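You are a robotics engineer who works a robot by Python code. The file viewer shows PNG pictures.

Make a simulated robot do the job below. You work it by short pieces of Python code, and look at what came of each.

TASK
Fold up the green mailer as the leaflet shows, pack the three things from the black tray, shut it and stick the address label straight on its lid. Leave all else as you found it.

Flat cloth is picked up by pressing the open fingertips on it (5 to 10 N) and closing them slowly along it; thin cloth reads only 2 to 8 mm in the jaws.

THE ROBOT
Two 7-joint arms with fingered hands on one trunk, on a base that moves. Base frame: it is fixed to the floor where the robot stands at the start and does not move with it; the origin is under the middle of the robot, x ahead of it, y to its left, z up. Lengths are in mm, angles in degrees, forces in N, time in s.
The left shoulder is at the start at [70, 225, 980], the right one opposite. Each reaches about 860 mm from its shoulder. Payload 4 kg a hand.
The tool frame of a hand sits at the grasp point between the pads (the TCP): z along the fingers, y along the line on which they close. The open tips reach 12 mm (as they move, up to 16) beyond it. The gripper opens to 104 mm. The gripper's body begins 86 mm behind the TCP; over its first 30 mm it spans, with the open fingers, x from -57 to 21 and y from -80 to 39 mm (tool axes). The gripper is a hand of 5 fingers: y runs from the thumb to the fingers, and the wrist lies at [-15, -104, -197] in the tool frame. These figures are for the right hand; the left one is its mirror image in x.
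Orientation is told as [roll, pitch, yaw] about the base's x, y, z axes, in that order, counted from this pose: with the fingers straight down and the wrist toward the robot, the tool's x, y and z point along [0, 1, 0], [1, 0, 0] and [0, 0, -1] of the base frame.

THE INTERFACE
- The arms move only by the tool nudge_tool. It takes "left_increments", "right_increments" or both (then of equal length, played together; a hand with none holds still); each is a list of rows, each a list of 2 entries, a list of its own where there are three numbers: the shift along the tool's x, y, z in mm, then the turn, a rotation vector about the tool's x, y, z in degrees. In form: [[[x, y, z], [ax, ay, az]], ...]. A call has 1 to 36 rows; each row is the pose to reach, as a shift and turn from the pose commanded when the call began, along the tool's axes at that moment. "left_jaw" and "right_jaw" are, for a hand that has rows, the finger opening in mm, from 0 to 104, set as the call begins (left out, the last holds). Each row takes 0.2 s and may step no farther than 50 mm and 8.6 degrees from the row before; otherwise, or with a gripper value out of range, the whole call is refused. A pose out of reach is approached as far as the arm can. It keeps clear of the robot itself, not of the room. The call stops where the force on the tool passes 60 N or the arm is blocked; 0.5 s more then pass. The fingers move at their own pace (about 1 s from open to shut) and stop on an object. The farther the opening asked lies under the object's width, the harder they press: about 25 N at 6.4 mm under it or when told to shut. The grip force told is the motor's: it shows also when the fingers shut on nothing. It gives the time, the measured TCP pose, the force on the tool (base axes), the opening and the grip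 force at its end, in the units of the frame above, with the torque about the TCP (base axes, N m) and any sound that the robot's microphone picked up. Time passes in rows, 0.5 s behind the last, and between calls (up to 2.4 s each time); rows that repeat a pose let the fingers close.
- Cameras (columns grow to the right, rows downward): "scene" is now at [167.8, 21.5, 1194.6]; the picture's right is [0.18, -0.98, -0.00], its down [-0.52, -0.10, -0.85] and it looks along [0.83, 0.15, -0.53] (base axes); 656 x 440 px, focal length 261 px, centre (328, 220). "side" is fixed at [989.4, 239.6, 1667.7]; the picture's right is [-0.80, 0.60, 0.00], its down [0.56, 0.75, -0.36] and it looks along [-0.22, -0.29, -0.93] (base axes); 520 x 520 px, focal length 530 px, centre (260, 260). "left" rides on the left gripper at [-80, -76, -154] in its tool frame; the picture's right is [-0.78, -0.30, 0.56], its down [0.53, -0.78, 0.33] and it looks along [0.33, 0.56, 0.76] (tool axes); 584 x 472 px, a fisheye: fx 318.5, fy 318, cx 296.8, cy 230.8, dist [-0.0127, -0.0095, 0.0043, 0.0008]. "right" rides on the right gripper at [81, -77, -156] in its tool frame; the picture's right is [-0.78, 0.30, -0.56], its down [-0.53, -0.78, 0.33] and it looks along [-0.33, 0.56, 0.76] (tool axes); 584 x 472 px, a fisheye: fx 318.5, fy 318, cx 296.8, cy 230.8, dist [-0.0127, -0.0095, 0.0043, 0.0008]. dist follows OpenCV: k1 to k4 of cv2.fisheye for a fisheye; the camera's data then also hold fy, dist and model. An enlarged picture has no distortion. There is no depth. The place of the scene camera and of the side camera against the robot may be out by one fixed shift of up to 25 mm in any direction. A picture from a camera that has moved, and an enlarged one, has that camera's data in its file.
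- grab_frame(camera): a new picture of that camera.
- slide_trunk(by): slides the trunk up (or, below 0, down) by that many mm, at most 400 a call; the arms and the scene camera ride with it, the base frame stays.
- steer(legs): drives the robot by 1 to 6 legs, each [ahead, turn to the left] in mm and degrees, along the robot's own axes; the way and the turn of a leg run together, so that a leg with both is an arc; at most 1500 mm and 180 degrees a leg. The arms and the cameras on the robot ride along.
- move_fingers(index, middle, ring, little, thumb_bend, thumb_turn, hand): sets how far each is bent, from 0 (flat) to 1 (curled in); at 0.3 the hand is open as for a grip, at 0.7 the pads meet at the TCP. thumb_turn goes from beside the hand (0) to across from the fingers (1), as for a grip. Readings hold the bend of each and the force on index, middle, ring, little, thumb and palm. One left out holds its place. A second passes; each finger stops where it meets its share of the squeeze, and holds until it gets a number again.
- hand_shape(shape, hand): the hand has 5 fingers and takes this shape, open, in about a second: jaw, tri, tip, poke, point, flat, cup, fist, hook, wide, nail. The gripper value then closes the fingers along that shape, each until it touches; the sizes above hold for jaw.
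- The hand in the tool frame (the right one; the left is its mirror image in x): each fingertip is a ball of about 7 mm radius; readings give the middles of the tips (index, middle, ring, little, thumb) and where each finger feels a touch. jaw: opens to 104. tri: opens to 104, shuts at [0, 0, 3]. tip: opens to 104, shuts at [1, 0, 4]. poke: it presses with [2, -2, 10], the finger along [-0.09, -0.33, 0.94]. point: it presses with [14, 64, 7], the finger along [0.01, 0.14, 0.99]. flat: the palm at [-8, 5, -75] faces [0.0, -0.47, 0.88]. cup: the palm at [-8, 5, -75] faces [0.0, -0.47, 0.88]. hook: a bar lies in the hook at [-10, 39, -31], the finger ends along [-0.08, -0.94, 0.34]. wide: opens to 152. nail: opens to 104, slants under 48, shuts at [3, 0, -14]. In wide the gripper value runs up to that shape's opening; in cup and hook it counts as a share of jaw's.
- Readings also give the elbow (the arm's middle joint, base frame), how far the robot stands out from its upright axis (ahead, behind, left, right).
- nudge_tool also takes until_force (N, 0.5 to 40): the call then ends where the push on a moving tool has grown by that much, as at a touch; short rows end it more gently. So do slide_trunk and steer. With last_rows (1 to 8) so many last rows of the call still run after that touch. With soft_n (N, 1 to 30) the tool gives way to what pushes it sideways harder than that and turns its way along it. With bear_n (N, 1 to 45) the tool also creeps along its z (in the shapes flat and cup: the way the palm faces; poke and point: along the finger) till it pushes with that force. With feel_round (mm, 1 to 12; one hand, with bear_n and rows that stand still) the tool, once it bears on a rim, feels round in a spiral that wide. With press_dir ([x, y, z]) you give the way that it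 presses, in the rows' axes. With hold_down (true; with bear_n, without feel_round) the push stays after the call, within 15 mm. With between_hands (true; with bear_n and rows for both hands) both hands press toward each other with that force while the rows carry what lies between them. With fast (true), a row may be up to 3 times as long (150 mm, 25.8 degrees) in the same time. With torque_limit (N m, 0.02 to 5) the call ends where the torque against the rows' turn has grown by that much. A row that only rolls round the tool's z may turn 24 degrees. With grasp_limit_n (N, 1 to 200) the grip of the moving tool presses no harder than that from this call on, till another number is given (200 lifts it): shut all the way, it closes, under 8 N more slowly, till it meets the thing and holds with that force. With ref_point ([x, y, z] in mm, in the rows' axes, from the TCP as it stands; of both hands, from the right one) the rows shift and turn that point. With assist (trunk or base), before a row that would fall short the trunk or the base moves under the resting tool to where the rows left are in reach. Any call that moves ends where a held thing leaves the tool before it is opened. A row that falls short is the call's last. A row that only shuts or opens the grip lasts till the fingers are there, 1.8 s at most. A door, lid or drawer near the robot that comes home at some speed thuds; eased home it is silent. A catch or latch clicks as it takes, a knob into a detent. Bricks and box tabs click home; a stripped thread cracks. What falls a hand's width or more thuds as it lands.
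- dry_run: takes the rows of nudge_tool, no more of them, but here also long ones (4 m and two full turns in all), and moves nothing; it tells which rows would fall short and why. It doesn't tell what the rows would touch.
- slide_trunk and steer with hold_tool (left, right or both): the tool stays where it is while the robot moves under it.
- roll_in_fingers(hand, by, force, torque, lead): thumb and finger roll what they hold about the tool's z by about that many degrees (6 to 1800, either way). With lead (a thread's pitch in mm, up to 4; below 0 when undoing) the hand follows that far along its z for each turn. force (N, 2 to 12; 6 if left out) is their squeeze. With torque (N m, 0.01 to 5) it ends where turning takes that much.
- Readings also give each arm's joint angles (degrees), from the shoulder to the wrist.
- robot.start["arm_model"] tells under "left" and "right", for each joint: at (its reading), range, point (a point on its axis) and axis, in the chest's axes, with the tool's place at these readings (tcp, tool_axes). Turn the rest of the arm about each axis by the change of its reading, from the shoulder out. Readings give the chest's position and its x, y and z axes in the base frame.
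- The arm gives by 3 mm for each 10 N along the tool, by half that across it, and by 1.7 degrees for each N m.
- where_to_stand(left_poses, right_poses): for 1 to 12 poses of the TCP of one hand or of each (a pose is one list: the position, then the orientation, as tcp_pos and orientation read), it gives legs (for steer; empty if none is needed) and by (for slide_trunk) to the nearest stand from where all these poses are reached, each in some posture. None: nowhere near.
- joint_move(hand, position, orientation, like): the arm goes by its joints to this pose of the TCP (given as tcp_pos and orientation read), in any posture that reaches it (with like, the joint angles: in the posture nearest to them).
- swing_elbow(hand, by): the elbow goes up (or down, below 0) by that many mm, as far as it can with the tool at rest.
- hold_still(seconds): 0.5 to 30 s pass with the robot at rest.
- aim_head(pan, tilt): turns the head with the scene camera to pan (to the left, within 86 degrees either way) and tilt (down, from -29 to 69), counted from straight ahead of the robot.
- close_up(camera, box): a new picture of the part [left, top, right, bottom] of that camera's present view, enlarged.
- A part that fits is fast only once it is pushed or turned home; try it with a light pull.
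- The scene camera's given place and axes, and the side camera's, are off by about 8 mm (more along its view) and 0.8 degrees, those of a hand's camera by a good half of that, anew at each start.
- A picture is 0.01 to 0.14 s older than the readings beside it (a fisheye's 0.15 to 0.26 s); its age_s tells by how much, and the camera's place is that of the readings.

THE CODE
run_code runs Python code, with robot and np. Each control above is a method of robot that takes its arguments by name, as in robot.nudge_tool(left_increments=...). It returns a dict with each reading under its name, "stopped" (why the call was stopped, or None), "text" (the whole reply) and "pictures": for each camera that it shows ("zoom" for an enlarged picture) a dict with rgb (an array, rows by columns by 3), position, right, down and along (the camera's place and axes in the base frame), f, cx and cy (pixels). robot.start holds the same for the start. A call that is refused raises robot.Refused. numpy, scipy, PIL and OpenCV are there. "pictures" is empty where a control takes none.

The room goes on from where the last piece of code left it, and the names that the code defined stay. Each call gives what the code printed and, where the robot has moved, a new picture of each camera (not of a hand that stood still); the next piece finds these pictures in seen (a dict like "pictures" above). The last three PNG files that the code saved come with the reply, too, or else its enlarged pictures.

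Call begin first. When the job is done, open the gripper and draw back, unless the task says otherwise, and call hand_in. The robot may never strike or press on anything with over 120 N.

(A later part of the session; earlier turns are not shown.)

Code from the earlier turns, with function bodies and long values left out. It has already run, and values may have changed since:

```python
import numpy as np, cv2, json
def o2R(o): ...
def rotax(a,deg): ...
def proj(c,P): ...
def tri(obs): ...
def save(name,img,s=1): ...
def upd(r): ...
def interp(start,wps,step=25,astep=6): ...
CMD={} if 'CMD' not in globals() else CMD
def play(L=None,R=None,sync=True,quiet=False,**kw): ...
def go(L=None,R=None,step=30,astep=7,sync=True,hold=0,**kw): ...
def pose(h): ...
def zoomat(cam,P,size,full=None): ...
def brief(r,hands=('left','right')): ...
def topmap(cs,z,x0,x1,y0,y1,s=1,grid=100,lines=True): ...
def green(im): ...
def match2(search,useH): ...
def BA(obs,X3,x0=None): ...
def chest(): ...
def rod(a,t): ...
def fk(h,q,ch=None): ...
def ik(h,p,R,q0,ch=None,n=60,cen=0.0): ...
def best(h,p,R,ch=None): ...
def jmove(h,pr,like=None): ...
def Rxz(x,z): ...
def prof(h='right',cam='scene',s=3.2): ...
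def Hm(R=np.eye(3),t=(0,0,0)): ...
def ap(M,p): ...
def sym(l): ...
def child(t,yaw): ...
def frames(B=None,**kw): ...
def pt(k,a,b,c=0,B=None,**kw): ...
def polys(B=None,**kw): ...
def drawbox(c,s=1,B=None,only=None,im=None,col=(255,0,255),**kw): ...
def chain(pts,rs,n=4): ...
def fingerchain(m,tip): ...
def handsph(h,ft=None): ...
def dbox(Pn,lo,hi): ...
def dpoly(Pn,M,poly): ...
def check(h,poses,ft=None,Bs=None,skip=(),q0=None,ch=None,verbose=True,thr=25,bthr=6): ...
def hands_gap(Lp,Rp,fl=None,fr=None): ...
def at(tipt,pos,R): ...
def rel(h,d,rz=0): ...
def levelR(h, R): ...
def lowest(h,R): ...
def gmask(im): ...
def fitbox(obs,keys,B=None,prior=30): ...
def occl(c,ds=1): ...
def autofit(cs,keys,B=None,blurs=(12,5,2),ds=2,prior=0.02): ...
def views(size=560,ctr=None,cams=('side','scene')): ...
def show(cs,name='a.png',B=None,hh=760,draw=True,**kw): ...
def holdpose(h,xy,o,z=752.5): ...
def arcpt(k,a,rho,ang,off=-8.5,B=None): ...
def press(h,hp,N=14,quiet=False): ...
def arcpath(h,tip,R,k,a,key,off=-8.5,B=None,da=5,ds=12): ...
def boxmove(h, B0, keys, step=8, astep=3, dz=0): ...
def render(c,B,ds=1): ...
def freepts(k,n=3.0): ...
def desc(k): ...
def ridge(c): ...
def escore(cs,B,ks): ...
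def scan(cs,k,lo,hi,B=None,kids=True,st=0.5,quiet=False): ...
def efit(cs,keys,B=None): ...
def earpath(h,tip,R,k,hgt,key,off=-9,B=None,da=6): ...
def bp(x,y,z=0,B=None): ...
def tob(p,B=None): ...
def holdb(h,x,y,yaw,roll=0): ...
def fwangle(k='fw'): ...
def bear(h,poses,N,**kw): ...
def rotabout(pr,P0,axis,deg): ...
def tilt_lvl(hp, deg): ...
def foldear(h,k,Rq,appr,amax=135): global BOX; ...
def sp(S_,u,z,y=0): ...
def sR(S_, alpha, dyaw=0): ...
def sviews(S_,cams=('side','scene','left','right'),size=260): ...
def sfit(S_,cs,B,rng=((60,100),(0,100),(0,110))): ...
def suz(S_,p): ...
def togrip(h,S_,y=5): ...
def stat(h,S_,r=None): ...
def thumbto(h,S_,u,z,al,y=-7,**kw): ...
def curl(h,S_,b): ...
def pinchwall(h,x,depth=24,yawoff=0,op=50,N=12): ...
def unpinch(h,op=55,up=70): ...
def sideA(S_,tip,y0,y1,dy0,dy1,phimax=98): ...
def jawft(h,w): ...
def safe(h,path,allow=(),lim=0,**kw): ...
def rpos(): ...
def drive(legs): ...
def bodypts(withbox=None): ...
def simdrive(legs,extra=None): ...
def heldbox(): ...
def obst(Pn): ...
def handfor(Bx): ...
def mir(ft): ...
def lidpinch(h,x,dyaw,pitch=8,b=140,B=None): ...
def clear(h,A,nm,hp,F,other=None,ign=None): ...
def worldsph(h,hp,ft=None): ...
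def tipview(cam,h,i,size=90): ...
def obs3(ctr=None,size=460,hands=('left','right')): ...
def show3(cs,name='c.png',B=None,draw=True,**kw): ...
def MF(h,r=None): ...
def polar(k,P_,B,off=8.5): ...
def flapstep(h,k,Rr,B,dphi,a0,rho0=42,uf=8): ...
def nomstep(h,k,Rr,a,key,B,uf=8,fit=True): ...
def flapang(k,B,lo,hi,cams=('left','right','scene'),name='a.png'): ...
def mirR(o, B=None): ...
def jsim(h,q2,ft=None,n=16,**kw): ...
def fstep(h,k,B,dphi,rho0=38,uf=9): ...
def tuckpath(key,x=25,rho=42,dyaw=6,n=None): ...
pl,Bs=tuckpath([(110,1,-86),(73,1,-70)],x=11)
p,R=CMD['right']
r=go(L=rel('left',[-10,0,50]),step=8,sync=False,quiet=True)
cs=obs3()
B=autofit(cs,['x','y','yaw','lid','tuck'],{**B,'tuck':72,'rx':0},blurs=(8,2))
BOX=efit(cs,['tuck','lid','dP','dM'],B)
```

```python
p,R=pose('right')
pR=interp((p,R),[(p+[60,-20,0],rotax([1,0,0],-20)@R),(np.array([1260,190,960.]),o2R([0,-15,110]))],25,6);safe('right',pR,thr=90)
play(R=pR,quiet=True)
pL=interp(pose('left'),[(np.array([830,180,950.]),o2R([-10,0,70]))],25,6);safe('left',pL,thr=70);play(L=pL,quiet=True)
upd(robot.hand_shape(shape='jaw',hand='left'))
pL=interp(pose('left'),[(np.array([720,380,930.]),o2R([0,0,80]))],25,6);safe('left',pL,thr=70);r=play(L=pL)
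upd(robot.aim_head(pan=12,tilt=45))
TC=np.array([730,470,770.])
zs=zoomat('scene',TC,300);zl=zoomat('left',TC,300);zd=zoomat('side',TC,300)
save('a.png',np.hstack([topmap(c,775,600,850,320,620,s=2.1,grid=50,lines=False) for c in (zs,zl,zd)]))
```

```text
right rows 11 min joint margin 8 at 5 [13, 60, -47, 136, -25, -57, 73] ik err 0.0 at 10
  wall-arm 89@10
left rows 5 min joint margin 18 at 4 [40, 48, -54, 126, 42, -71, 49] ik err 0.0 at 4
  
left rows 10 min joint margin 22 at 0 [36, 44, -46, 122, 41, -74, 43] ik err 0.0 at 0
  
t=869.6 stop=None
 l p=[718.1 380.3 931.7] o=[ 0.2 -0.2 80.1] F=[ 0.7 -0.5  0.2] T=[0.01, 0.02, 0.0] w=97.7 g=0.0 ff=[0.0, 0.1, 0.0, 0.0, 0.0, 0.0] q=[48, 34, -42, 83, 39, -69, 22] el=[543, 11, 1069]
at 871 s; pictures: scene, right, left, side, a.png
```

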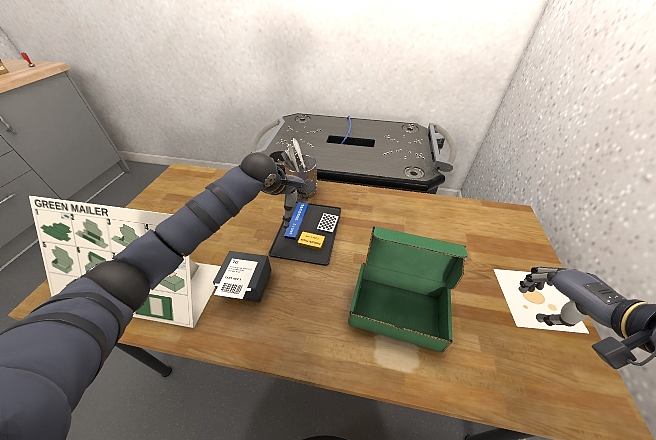

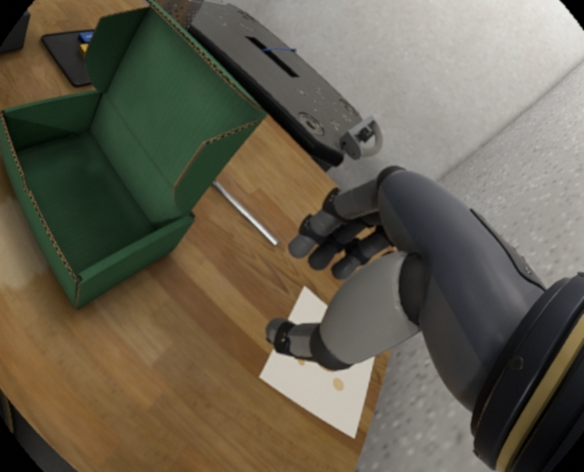

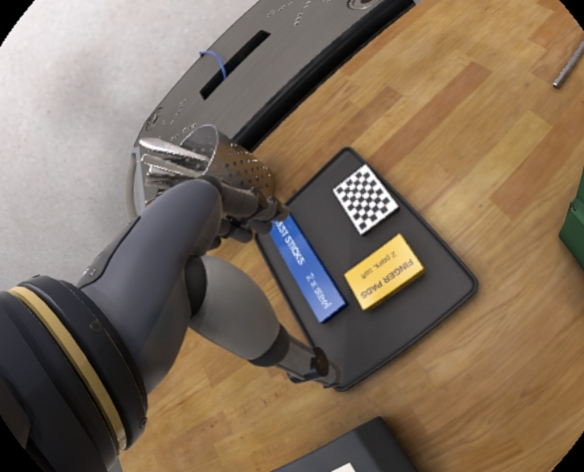

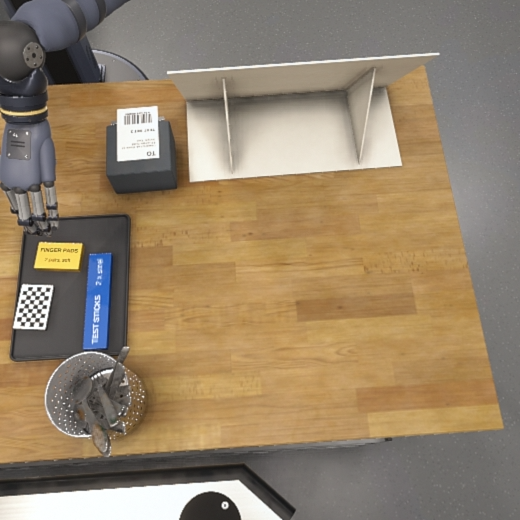

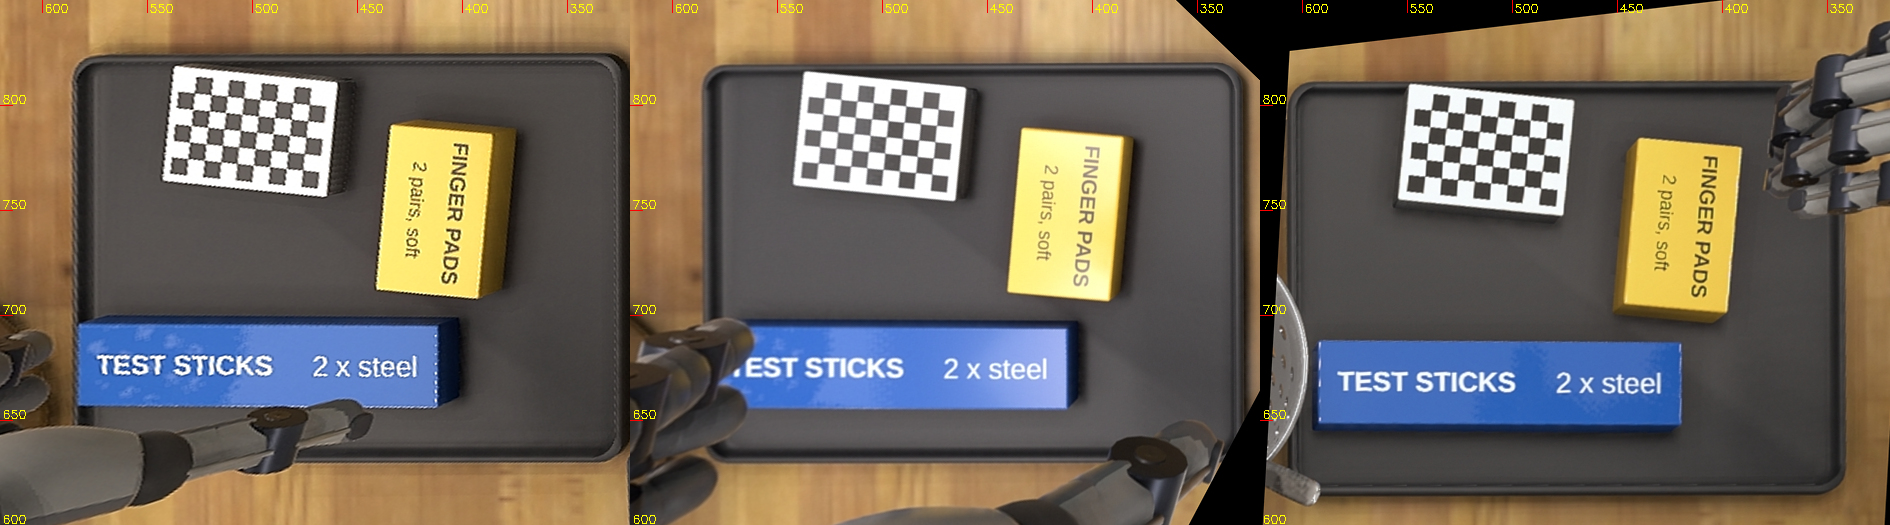

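```python
def mp(c,i,u,v,z=775,x1=850,y1=620,s=2.1,w=630): return (c,proj(c,[x1-v/s,y1-(u-i*w)/s,z]))
C={'yellow':[[(391,125),(494,133),(479,298),(376,290)],[(1021,128),(1124,136),(1110,300),(1007,292)],[(1638,138),(1741,147),(1727,312),(1624,303)]],
   'cheq':[[(174,66),(338,78),(327,196),(162,181)],[(804,72),(966,86),(956,201),(793,185)],[(1409,84),(1574,100),(1563,215),(1399,200)]],
   'blue':[[(78,322),(437,322),(437,407),(78,405)],[None,(1066,326),(1067,409),None],[(1319,341),(1681,343),(1681,426),(1319,424)]]}
cams=(zs,zl,zd);print([c['position'] for c in cams])
for k,v in C.items():
    for j in range(4):
        o=[mp(cams[i],i,*v[i][j]) for i in range(3) if v[i][j]];print(k,j,*tri(o),tri(o[:2])[0])
c1=zoomat('scene',[750,410,765],130);c2=zoomat('scene',[785,500,765],130);c3=zoomat('scene',[675,440,765],130)
save('a.png',np.hstack([c['rgb'] for c in (c1,c2,c3)])[:,:1940])
```

```text
[array([ 909.4, -122.1, 1433.6]), array([ 789.5,  281.6, 1095.5]), array([ 397.8,  787. , 1667.3])]
yellow 0 [788.6 437.7 768.5] [1.5 0.8 1.4] [789.6 435.  773.1]
yellow 1 [784.6 388.  768.2] [1.8 1.2 1.6] [785.8 385.4 773.8]
yellow 2 [705.2 394.9 768.5] [2.  1.2 1.5] [707.9 391.1 776.1]
yellow 3 [709.2 444.6 768.7] [1.7 0.9 1.3] [711.8 439.9 776.2]
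cheq 0 [816.3 546.5 764.1] [1.4 0.6 1.3] [816.9 545.1 766.1]
cheq 1 [809.6 467.  763.7] [2.3 0.6 2.1] [810.6 465.8 766.2]
cheq 2 [753.1 472.1 764.1] [1.9 1.  1.2] [754.8 467.6 770.8]
cheq 3 [760.6 551.6 764.6] [1.7 0.7 1.7] [762.1 547.2 769.9]
blue 0 [692.3 590.8 766.4] [2. 2.] [692.3 590.8 766.4]
blue 1 [691.9 416.8 766.3] [2.8 0.8 2.5] [695.5 412.7 774.2]
blue 2 [651.4 416.6 766.5] [2.5 1.1 2. ] [656.  411.5 775.7]
blue 3 [652.3 590.8 766.4] [1.9 1.9] [652.3 590.8 766.4]
at 873 s; pictures: a.png
```

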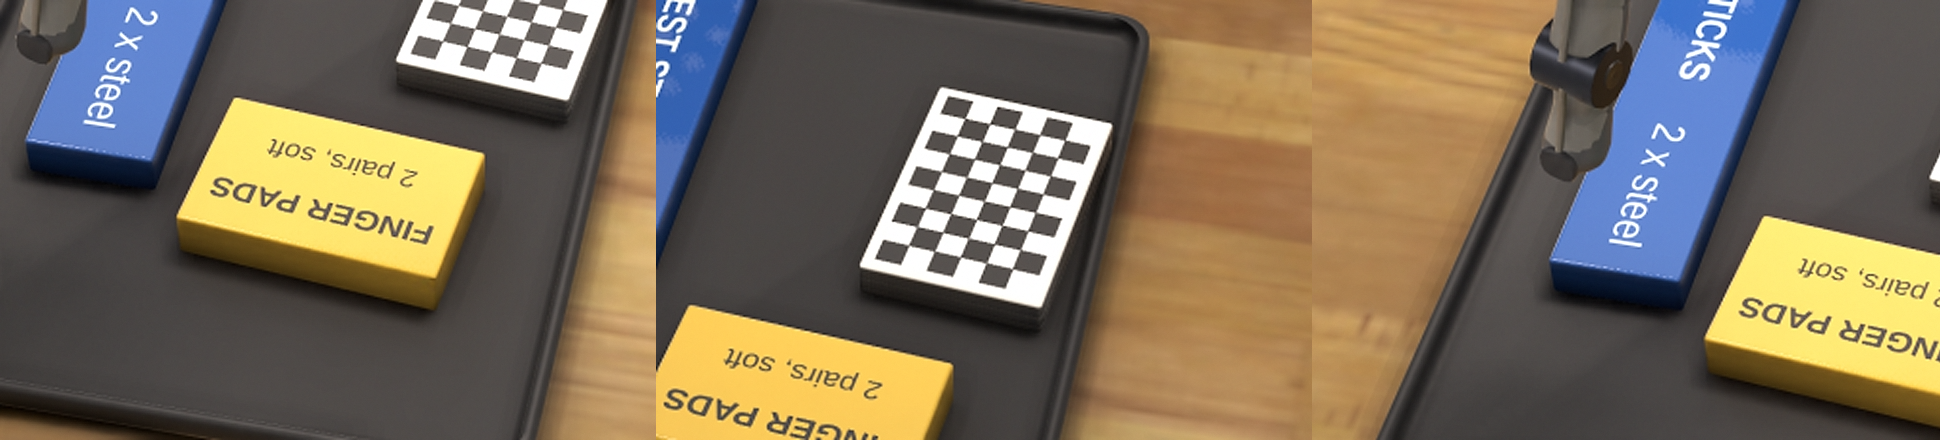

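```python
o=simdrive([[80,0]]);assert min(o.values())>35
drive([[80,0]])
IT={'yellow':dict(c=np.array([747.5,415.5]),yaw=-5,L=80,W=50,top=769),'cheq':dict(c=np.array([785,508.5]),yaw=-5.3,L=57,W=80,top=764),'blue':dict(c=np.array([673,503.]),yaw=90,L=174,W=40,top=767)}
def itemdraw(c,k):
    it=IT[k];im=np.ascontiguousarray(c['rgb']).copy();Rz=rotax([0,0,1],it['yaw'])
    for z,col in ((it['top'],(255,0,255)),(753,(0,255,255))):
        P4=np.array([[a*it['L']/2,b*it['W']/2,0] for a,b in ((1,1),(1,-1),(-1,-1),(-1,1))])@Rz.T+[*it['c'],z]
        cv2.polylines(im,[np.round((proj(c,P4)-.5)*16).astype(np.int32)],True,col,1,cv2.LINE_AA,4)
    return cv2.resize(im,(int(im.shape[1]*560/im.shape[0]),560))
def itemviews(k,cams,size=170): save('a.png',np.hstack([itemdraw(zoomat(c,[*IT[k]['c'],765],size),k) for c in cams]))
def grasppose(h,k,z,dx=0,dy=0,flip=0):
    it=IT[k];R=o2R([0,0,it['yaw']+90+flip]);return (np.r_[it['c'],z]+R[:,0]*dx+R[:,1]*dy,R)
g=grasppose('left','yellow',810,dx=0,dy=-1)
pL=interp(pose('left'),[g],15,5);safe('left',pL+[grasppose('left','yellow',765)],thr=70,ft=jawft('left',64),allow=('table','tray'))
r=play(L=pL,left_jaw=64);print(np.array(r['left_fingertips']))
itemviews('yellow',('left','scene','side'))
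```

```text
end [ 938. -205.   89.] {'table': 170, 'leaf': 64, 'cart': 299, 'cup': 78, 'printer': 102, 'wall': 81, 'tray': 155}
stop None at [ 936.1 -205.6   88.7] w 97.7 38.5 F [-0.2  0.1 -0.1] [ 0.3 -0.1 -0.7] []
left rows 10 min joint margin 48 at 0 [47, 35, -45, 84, 39, -67, 25] ik err 0.0 at 8
  leaf-arm 67@3; table-index 5@9; table-little 24@9; table-middle 4@9; table-ring 8@9; table-thumb 6@9; tray-index -7@9; tray-little 9@9; tray-middle -7@9; tray-palm 65@9; tray-ring -7@9; tray-thumb -7@9
t=879.6 stop=None
 l p=[747.  414.3 807.8] o=[ 0.   0.1 84.8] F=[ 0.2 -0.9 -0.2] T=[-0.02, -0.02, -0.01] w=63.7 g=0.2 ff=[0.1, 0.0, 0.1, 0.0, 0.0, 0.0] q=[34, 30, -44, 84, 24, -60, 34] el=[562, 51, 1010]
[[ -5.3  39.3   4. ]
 [ 10.5  38.8   4. ]
 [ 27.9  40.3   0. ]
 [ 42.8  41.9 -11.8]
 [  0.1 -39.8   3.1]]
at 880 s; pictures: scene, right, left, side, a.png
```

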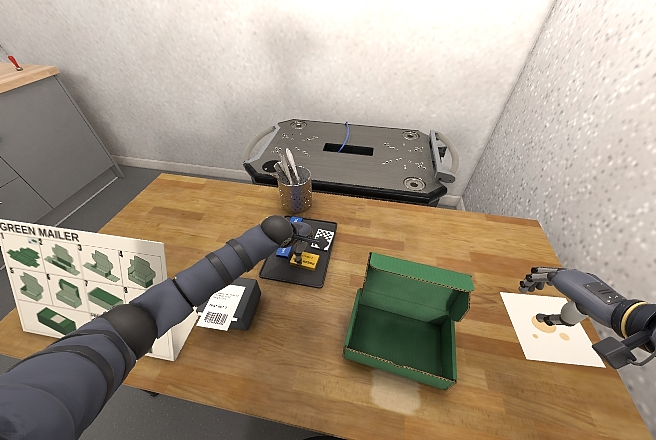

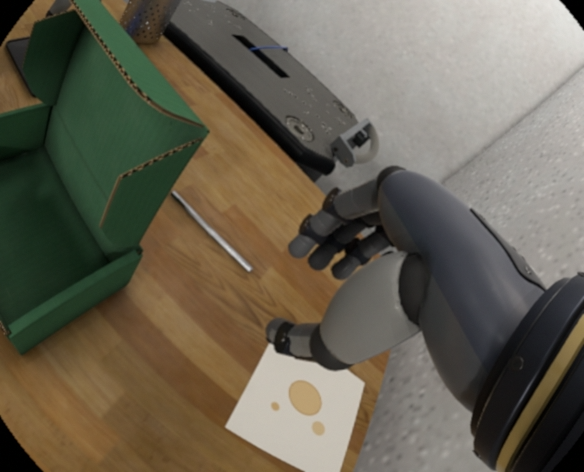

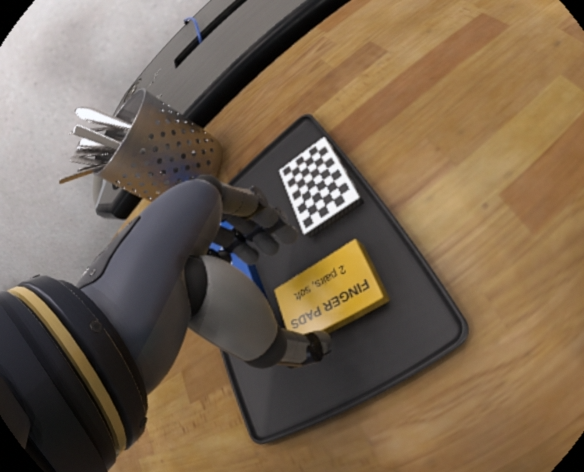

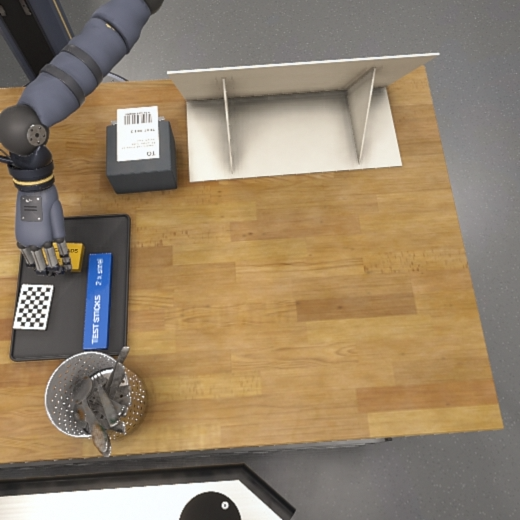

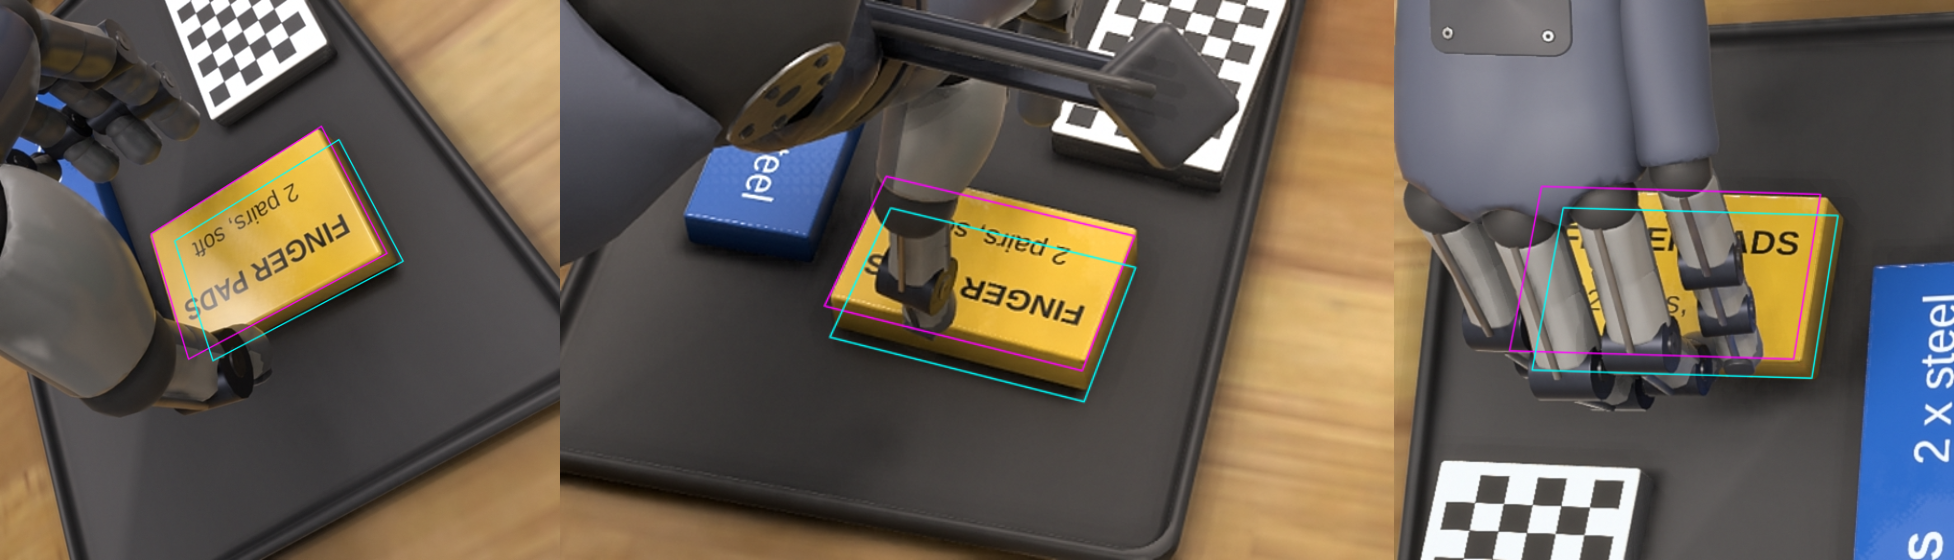

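```python
brief(upd(robot.hold_still(seconds=0.5)),['left'])
g=grasppose('left','yellow',760,dx=0,dy=-0.5)
r=go(L=g,step=3,until_force=2.5)
zt=pose('left')[0][2];print('touch z',zt)
r=go(L=(np.r_[g[0][:2],zt+2.0],g[1]),sync=False,hold=1,quiet=True)
r=play(L=[CMD['left']]*9,left_jaw=0,sync=False,grasp_limit_n=10)
itemviews('yellow',('left','scene'))
```

```text
t=880.1 stop=None
 l p=[747.  414.7 808.6] o=[ 0.   0.  84.8] F=[-0.3  0.3 -0.3] T=[-0.0, 0.02, -0.02] w=63.7 g=0.0 ff=[0.1, 0.0, 0.0, 0.0, 0.1, 0.1] q=[34, 30, -44, 84, 24, -60, 34] el=[562, 51, 1010]
  > left_mean force: [-0.37, 0.36, -0.39]
  > right_mean force: [0.18, -0.1, -0.02]
t=883.9 stop=stopped in row 17 (left hand): the force on the tool changed by as much as was asked; the commanded pose now lies on the row's line, as far along as the tool got
 l p=[747.4 415.8 765.1] o=[ 0.   0.  85.3] F=[ 0.1 -0.8  1.6] T=[0.02, 0.0, -0.02] w=63.4 g=0.0 ff=[0.5, 0.3, 0.1, 0.0, 0.1, 0.1] q=[32, 28, -45, 77, 21, -53, 34] el=[571, 45, 1003]
  > left_touch: [[-9.6, 41.3, 11.4], -, -, -, -]
  > stopped in row 17 (left hand): the force on the tool changed by as much as was asked; the commanded pose now lies on the row's line, as far along as the tool got
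touch z 765.1
t=887.4 stop=None
 l p=[747.3 415.5 768.3] o=[ 0.1 -0.  84.8] F=[-0.2 -0.6  0. ] T=[0.01, 0.02, 0.02] w=44.1 g=10.3 ff=[5.3, 2.7, 1.5, 0.0, 9.3, 0.0] q=[32, 28, -45, 77, 22, -53, 34] el=[572, 40, 1003]
  > left_mean force: [0.2, -0.07, 0.05]
  > left_touch: [[-5.8, 24.2, 4.4], [11.0, 23.6, 3.9], [27.3, 23.1, -0.3], -, [0.7, -26.5, 3.1]]
  > right_mean force: [-0.07, -0.01, 0.1]
at 887 s; pictures: scene, left, side, a.png
```

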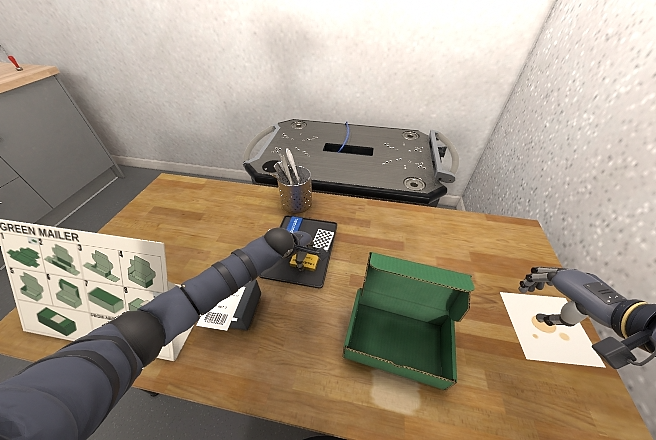

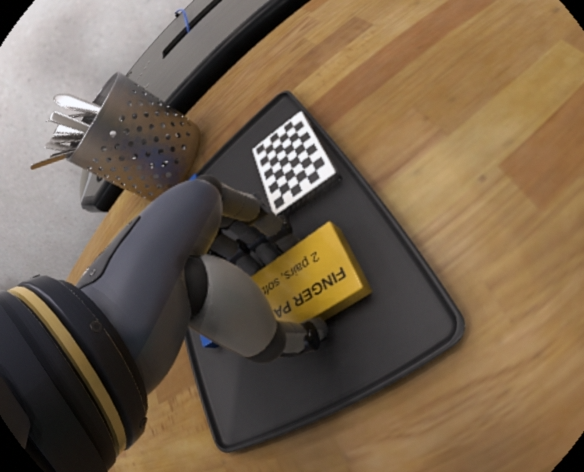

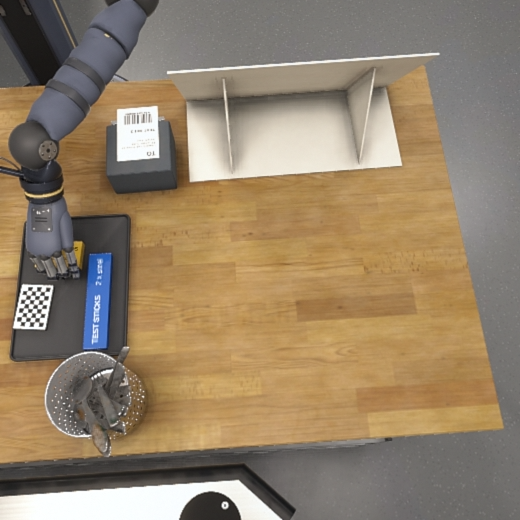

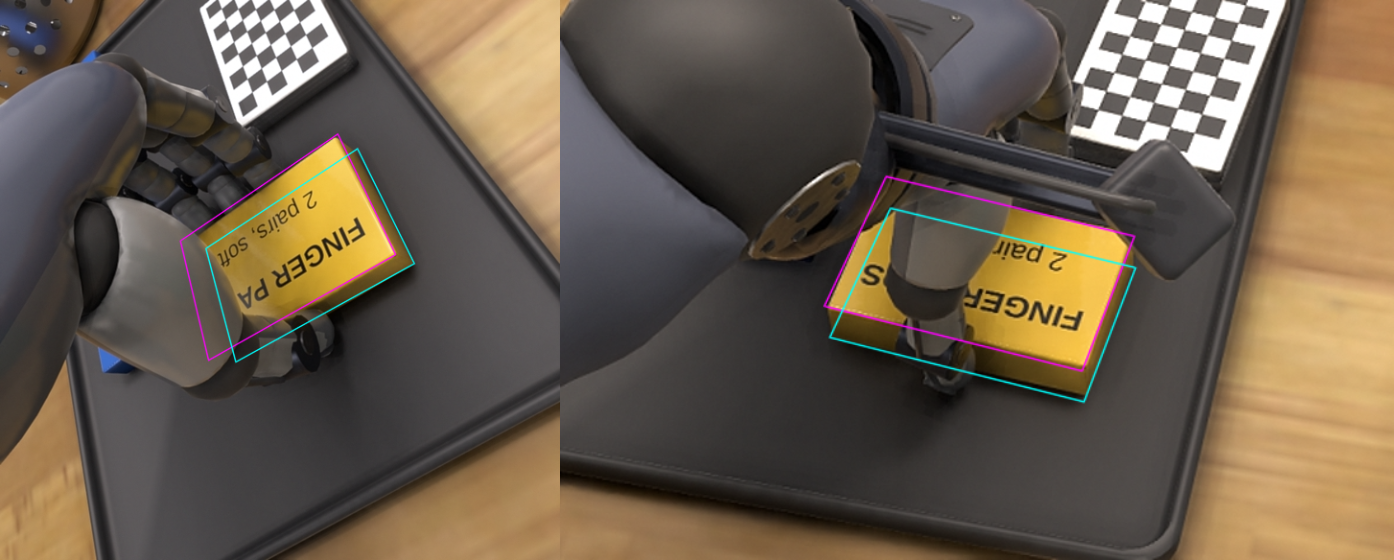

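```python
r=go(L=rel('left',[0,0,40]),step=6,sync=False,hold=3);assert r['left_gripper_width']>38
Rb=o2R([0,0,BOX['yaw']+90]);ab=(bp(32,-25,0)*[1,1,0]+[0,0,865],Rb)
path=interp(CMD['left'],[(np.array([760,380,865.]),Rb),(np.array([850,180,865.]),Rb),(np.array([980,175,865.]),Rb),ab],20,5)
dn=interp(ab,[(bp(32,-3,0)*[1,1,0]+[0,0,835],Rb),(bp(32,0,0)*[1,1,0]+[0,0,767],Rb)],10)
safe('left',path+dn,thr=50,bthr=15,allow=('table','base','tray'),lim=3)
r=play(L=path,sync=False)
upd(robot.aim_head(pan=-8,tilt=55))
cs=obs3();BOX=autofit(cs,['x','y','yaw'],blurs=(6,2));show3(cs)
```

```text
t=889.4 stop=None
 l p=[747.1 414.4 808.3] o=[ 0.1 -0.  84.8] F=[-0.3 -0.1 -1.2] T=[-0.01, -0.01, 0.02] w=43.7 g=9.9 ff=[5.0, 2.6, 1.6, 0.1, 9.4, 0.0] q=[34, 30, -44, 84, 24, -60, 34] el=[565, 49, 1011]
  > left_mean force: [-0.18, -0.1, -0.39]
  > left_touch: [[-5.6, 23.4, 3.6], [9.5, 24.5, 4.3], [26.9, 23.1, 0.2], -, [0.2, -26.2, 2.6]]
  > right_mean force: [-0.3, 0.52, -0.24]
left rows 38 min joint margin 12 at 14 [29, 38, -70, 132, 6, -91, 71] ik err 0.0 at 13
  base-index 3@37; base-middle 4@37; base-ring 7@37; base-thumb 5@37; bw-little 14@37; lid-little 14@37; table-index 6@37; table-little 24@37; table-middle 6@37; table-ring 10@37; table-thumb 8@37; tray-index 45@0; tray-middle 46@0; tray-ring 49@0; tray-thumb 47@0
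t=895.4 stop=None
 l p=[1064.9  199.8  867.4] o=[-0.1  0.  84.8] F=[-0.  -0.5 -0.6] T=[-0.02, -0.04, 0.03] w=44.2 g=10.1 ff=[5.1, 2.5, 1.7, 0.0, 9.3, 0.0] q=[29, -3, -69, 101, -8, -99, 64] el=[752, 36, 962]
  > left_touch: [[-4.5, 24.2, 4.2], [9.9, 23.4, 3.9], [26.8, 22.8, 0.7], -, [-0.8, -25.7, 2.6]]
{'x': 1033.2, 'y': 227.4, 'yaw': -5.5} cost 1819
at 897 s; pictures: scene, left, side, c.png
```

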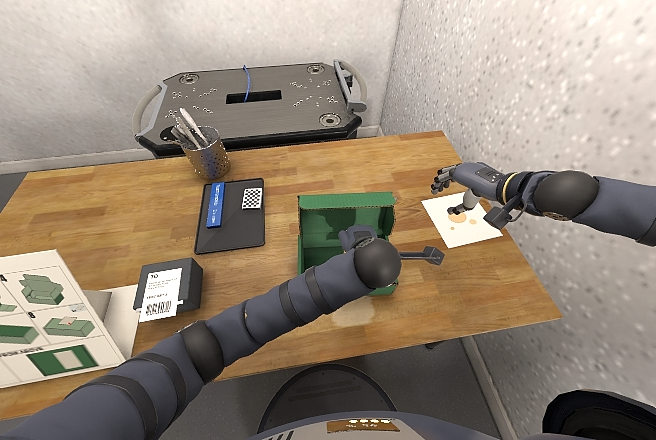

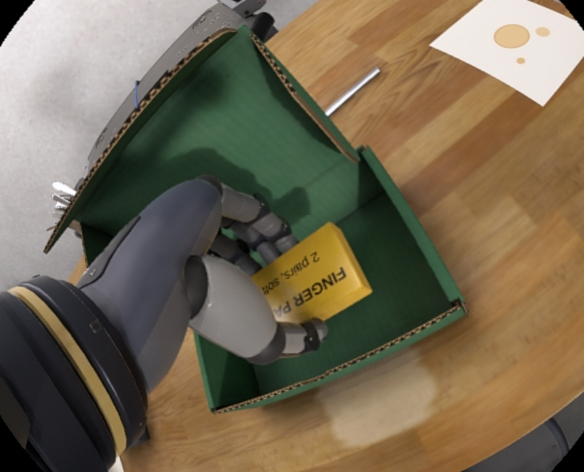

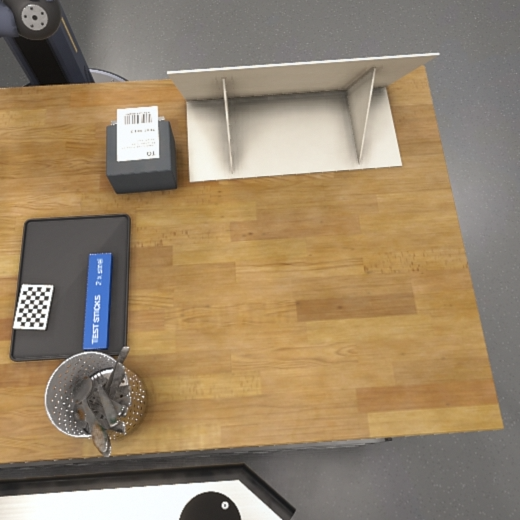

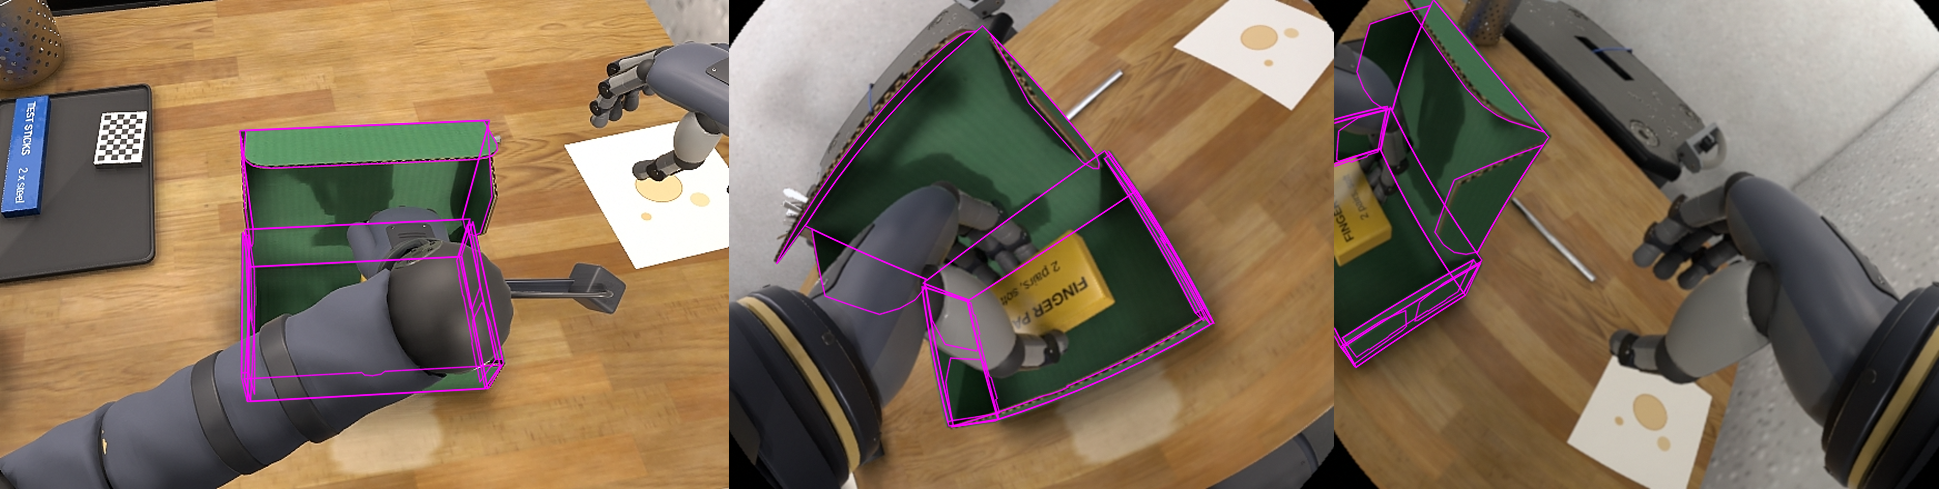

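```python
def B3(x,y,z): return bp(x,y,0)*[1,1,0]+[0,0,z]
r=go(L=[(B3(32,-3,835),Rb),(B3(32,0,785),Rb)],step=8,until_force=3,quiet=True);assert not r['stopped']
r=go(L=(B3(32,0,760),Rb),step=2,sync=False,until_force=2)
r=play(L=[pose('left')]*6,left_jaw=60,quiet=True)
r=go(L=[(B3(32,-3,835),Rb),(B3(32,-25,865),Rb)],step=10,until_force=3,quiet=True);assert not r['stopped']
c=zoomat('left',B3(0,0,760),260);save('b.png',c['rgb'])
g=grasppose('left','cheq',810,dx=-4,dy=0)
path=interp(pose('left'),[(np.array([980,175,865.]),Rb),(np.array([850,180,865.]),Rb),(np.array([780,400,865.]),Rb),g],20,5)
safe('left',path+[grasppose('left','cheq',765)],thr=60,allow=('table','tray'),ft=jawft('left',64));print(best('left',*grasppose('left','cheq',765))[:3])
```

```text
t=903.5 stop=stopped in row 12 (left hand): the force on the tool changed by as much as was asked; the commanded pose now lies on the row's line, as far along as the tool got
 l p=[1063.2  224.7  766.8] o=[-0.1  0.  84.8] F=[-0.7 -0.2  0.5] T=[0.0, -0.02, -0.02] w=43.6 g=10.3 ff=[4.9, 2.5, 1.7, 0.0, 9.4, 0.0] q=[28, -1, -74, 84, -8, -81, 71] el=[744, 29, 960]
  > left_touch: [[-6.2, 23.7, 3.7], [11.4, 23.9, 3.6], [27.5, 22.8, -0.1], -, [-0.2, -26.1, 2.7]]
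  > stopped in row 12 (left hand): the force on the tool changed by as much as was asked; the commanded pose now lies on the row's line, as far along as the tool got
left rows 32 min joint margin 13 at 11 [-1, 18, -37, 131, -8, -89, 36] ik err 0.0 at 11
  cup-little 41@31; cup-ring 56@31; table-index 5@31; table-little 24@31; table-middle 4@31; table-ring 8@31; table-thumb 6@31; tray-index -7@31; tray-little 9@31; tray-middle -7@31; tray-ring -7@31; tray-thumb -7@31
(array([ 50. ,  13.9, -54.9,  43.5,  31.1, -41.9,  27. ]), np.float64(3.4927546734251377e-06), np.float64(36.91306521117613))
at 910 s; pictures: scene, left, side, b.png
```

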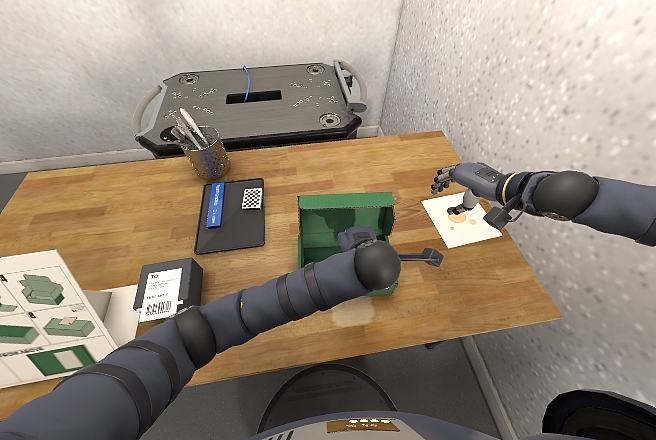

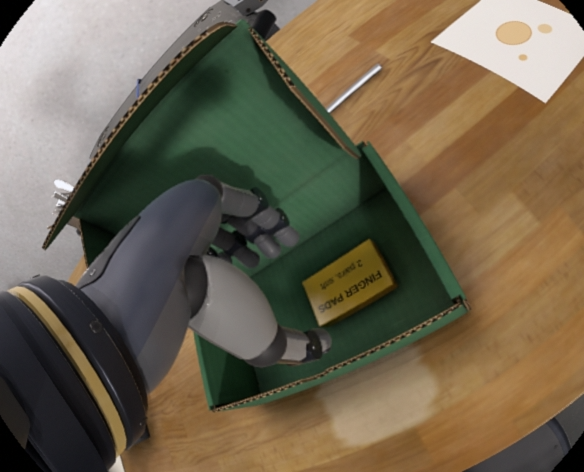

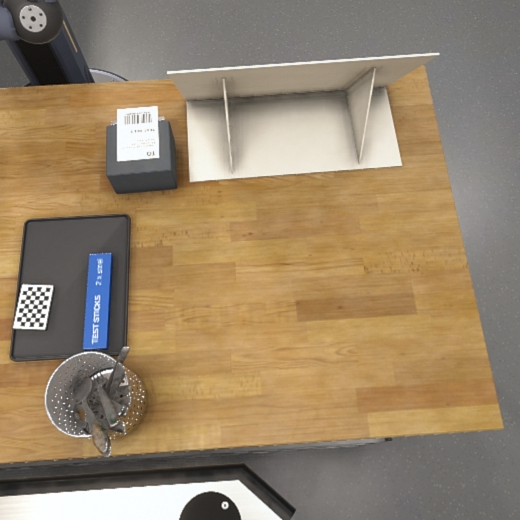

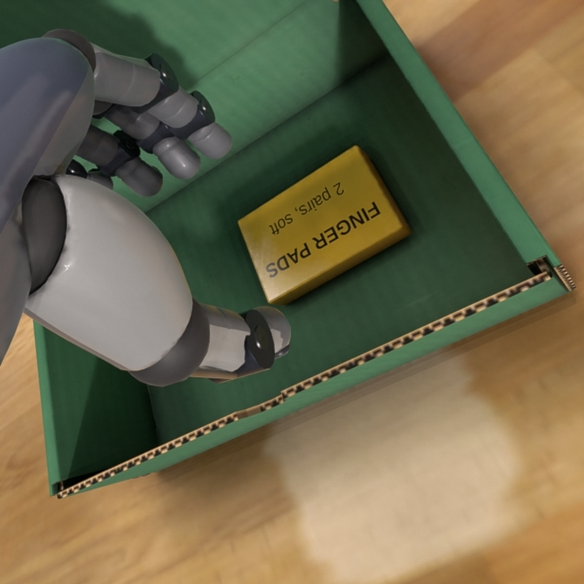

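```python
r=play(L=path[:-8],quiet=True);r=play(L=path[-8:],left_jaw=93,sync=False)
upd(robot.aim_head(pan=10,tilt=45));print(np.array(r['left_fingertips']))
itemviews('cheq',('left','scene','side'))
```

```text
t=917.5 stop=None
 l p=[787.4 508.7 810.2] o=[ 0.   0.3 85. ] F=[ 0.3 -0.4  1.3] T=[0.0, 0.04, -0.03] w=93.9 g=0.1 ff=[0.0, 0.1, 0.0, 0.0, 0.0, 0.1] q=[53, 18, -58, 53, 33, -49, 32] el=[631, 131, 1060]
[[ -5.8  54.2   4.1]
 [ 11.3  53.1   3.7]
 [ 28.1  53.8   1.4]
 [ 41.9  50.5 -15.7]
 [  0.2 -53.7   3.4]]
at 919 s; pictures: scene, left, side, a.png
```

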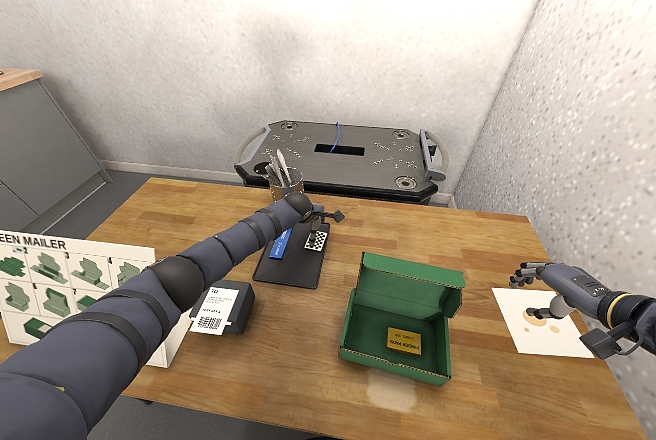

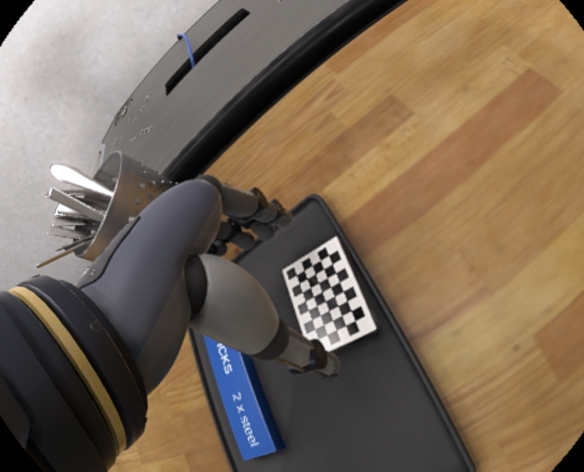

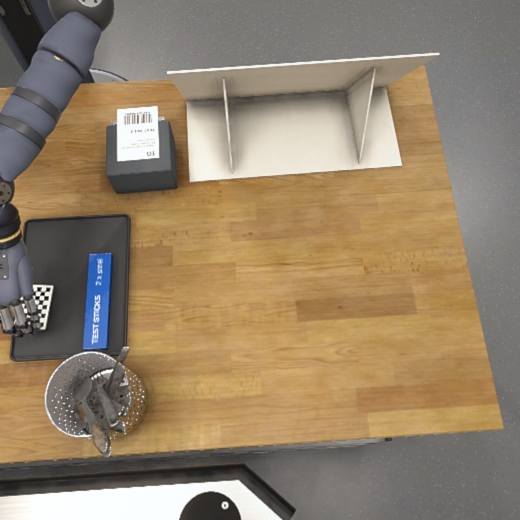

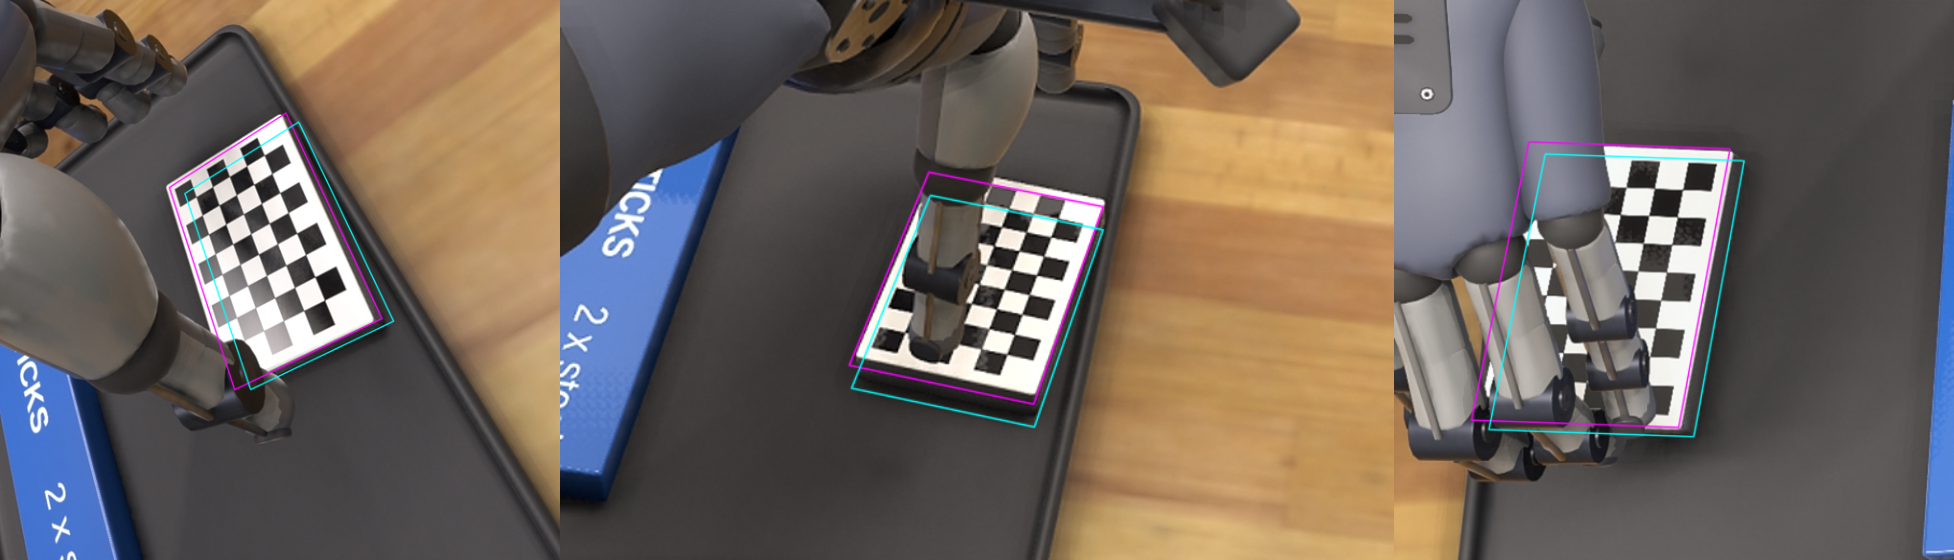

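```python
g=grasppose('left','cheq',759,dx=-3,dy=0)
r=go(L=(np.r_[g[0][:2],780],g[1]),step=6,until_force=3,quiet=True);r=go(L=g,step=1.5,sync=False,until_force=2)
r=play(L=[pose('left')]*9,left_jaw=0,grasp_limit_n=10)
r=go(L=rel('left',[0,0,30]),step=4,sync=False,hold=3)
c=zoomat('left',pose('left')[0],170);c2=zoomat('scene',pose('left')[0],170);show3([c,c2],'a.png',draw=False)
```

```text
t=923.1 stop=stopped in row 11 (left hand): the force on the tool changed by as much as was asked; the commanded pose now lies on the row's line, as far along as the tool got
 l p=[788.4 508.3 767.1] o=[ 0.1  0.1 84.6] F=[-0.2 -0.4  1.2] T=[0.07, -0.0, 0.01] w=93.8 g=0.0 ff=[0.0, 0.7, 0.1, 0.0, 0.0, 0.0] q=[51, 14, -58, 44, 32, -42, 29] el=[652, 126, 1053]
  > left_touch: [-, [8.5, 54.5, 11.1], -, -, -]
  > stopped in row 11 (left hand): the force on the tool changed by as much as was asked; the commanded pose now lies on the row's line, as far along as the tool got
t=925.9 stop=None
 l p=[788.5 508.5 767. ] o=[-0.1  0.1 84.4] F=[-0.3  0.3 -0.3] T=[0.02, 0.0, -0.05] w=76.7 g=9.8 ff=[4.2, 3.4, 1.9, 0.0, 8.3, 0.0] q=[51, 14, -58, 44, 33, -42, 29] el=[652, 126, 1053]
  > left_mean force: [0.15, 0.22, 0.36]
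  > left_touch: [[-5.3, 40.3, 3.2], [10.1, 41.9, 6.9], [27.9, 39.3, -0.1], -, [-0.4, -39.1, 3.3]]
  > right_mean force: [0.06, 0.17, -0.02]
t=928.3 stop=None
 l p=[787.5 506.8 795.9] o=[-0.1  0.2 84.4] F=[-0.1 -0.3 -0.9] T=[0.0, -0.02, -0.03] w=76.5 g=9.9 ff=[3.8, 2.4, 1.9, 0.0, 8.1, 0.0] q=[52, 17, -57, 51, 32, -47, 30] el=[638, 127, 1058]
  > left_mean force: [0.12, -0.04, -1.35]
  > left_touch: [[-6.3, 40.1, 4.3], [11.1, 40.4, 4.2], [28.0, 40.2, 0.0], -, [-0.8, -39.4, 3.3]]
  > right_mean force: [0.5, -0.05, -0.3]
at 928 s; pictures: scene, left, side, a.png
```

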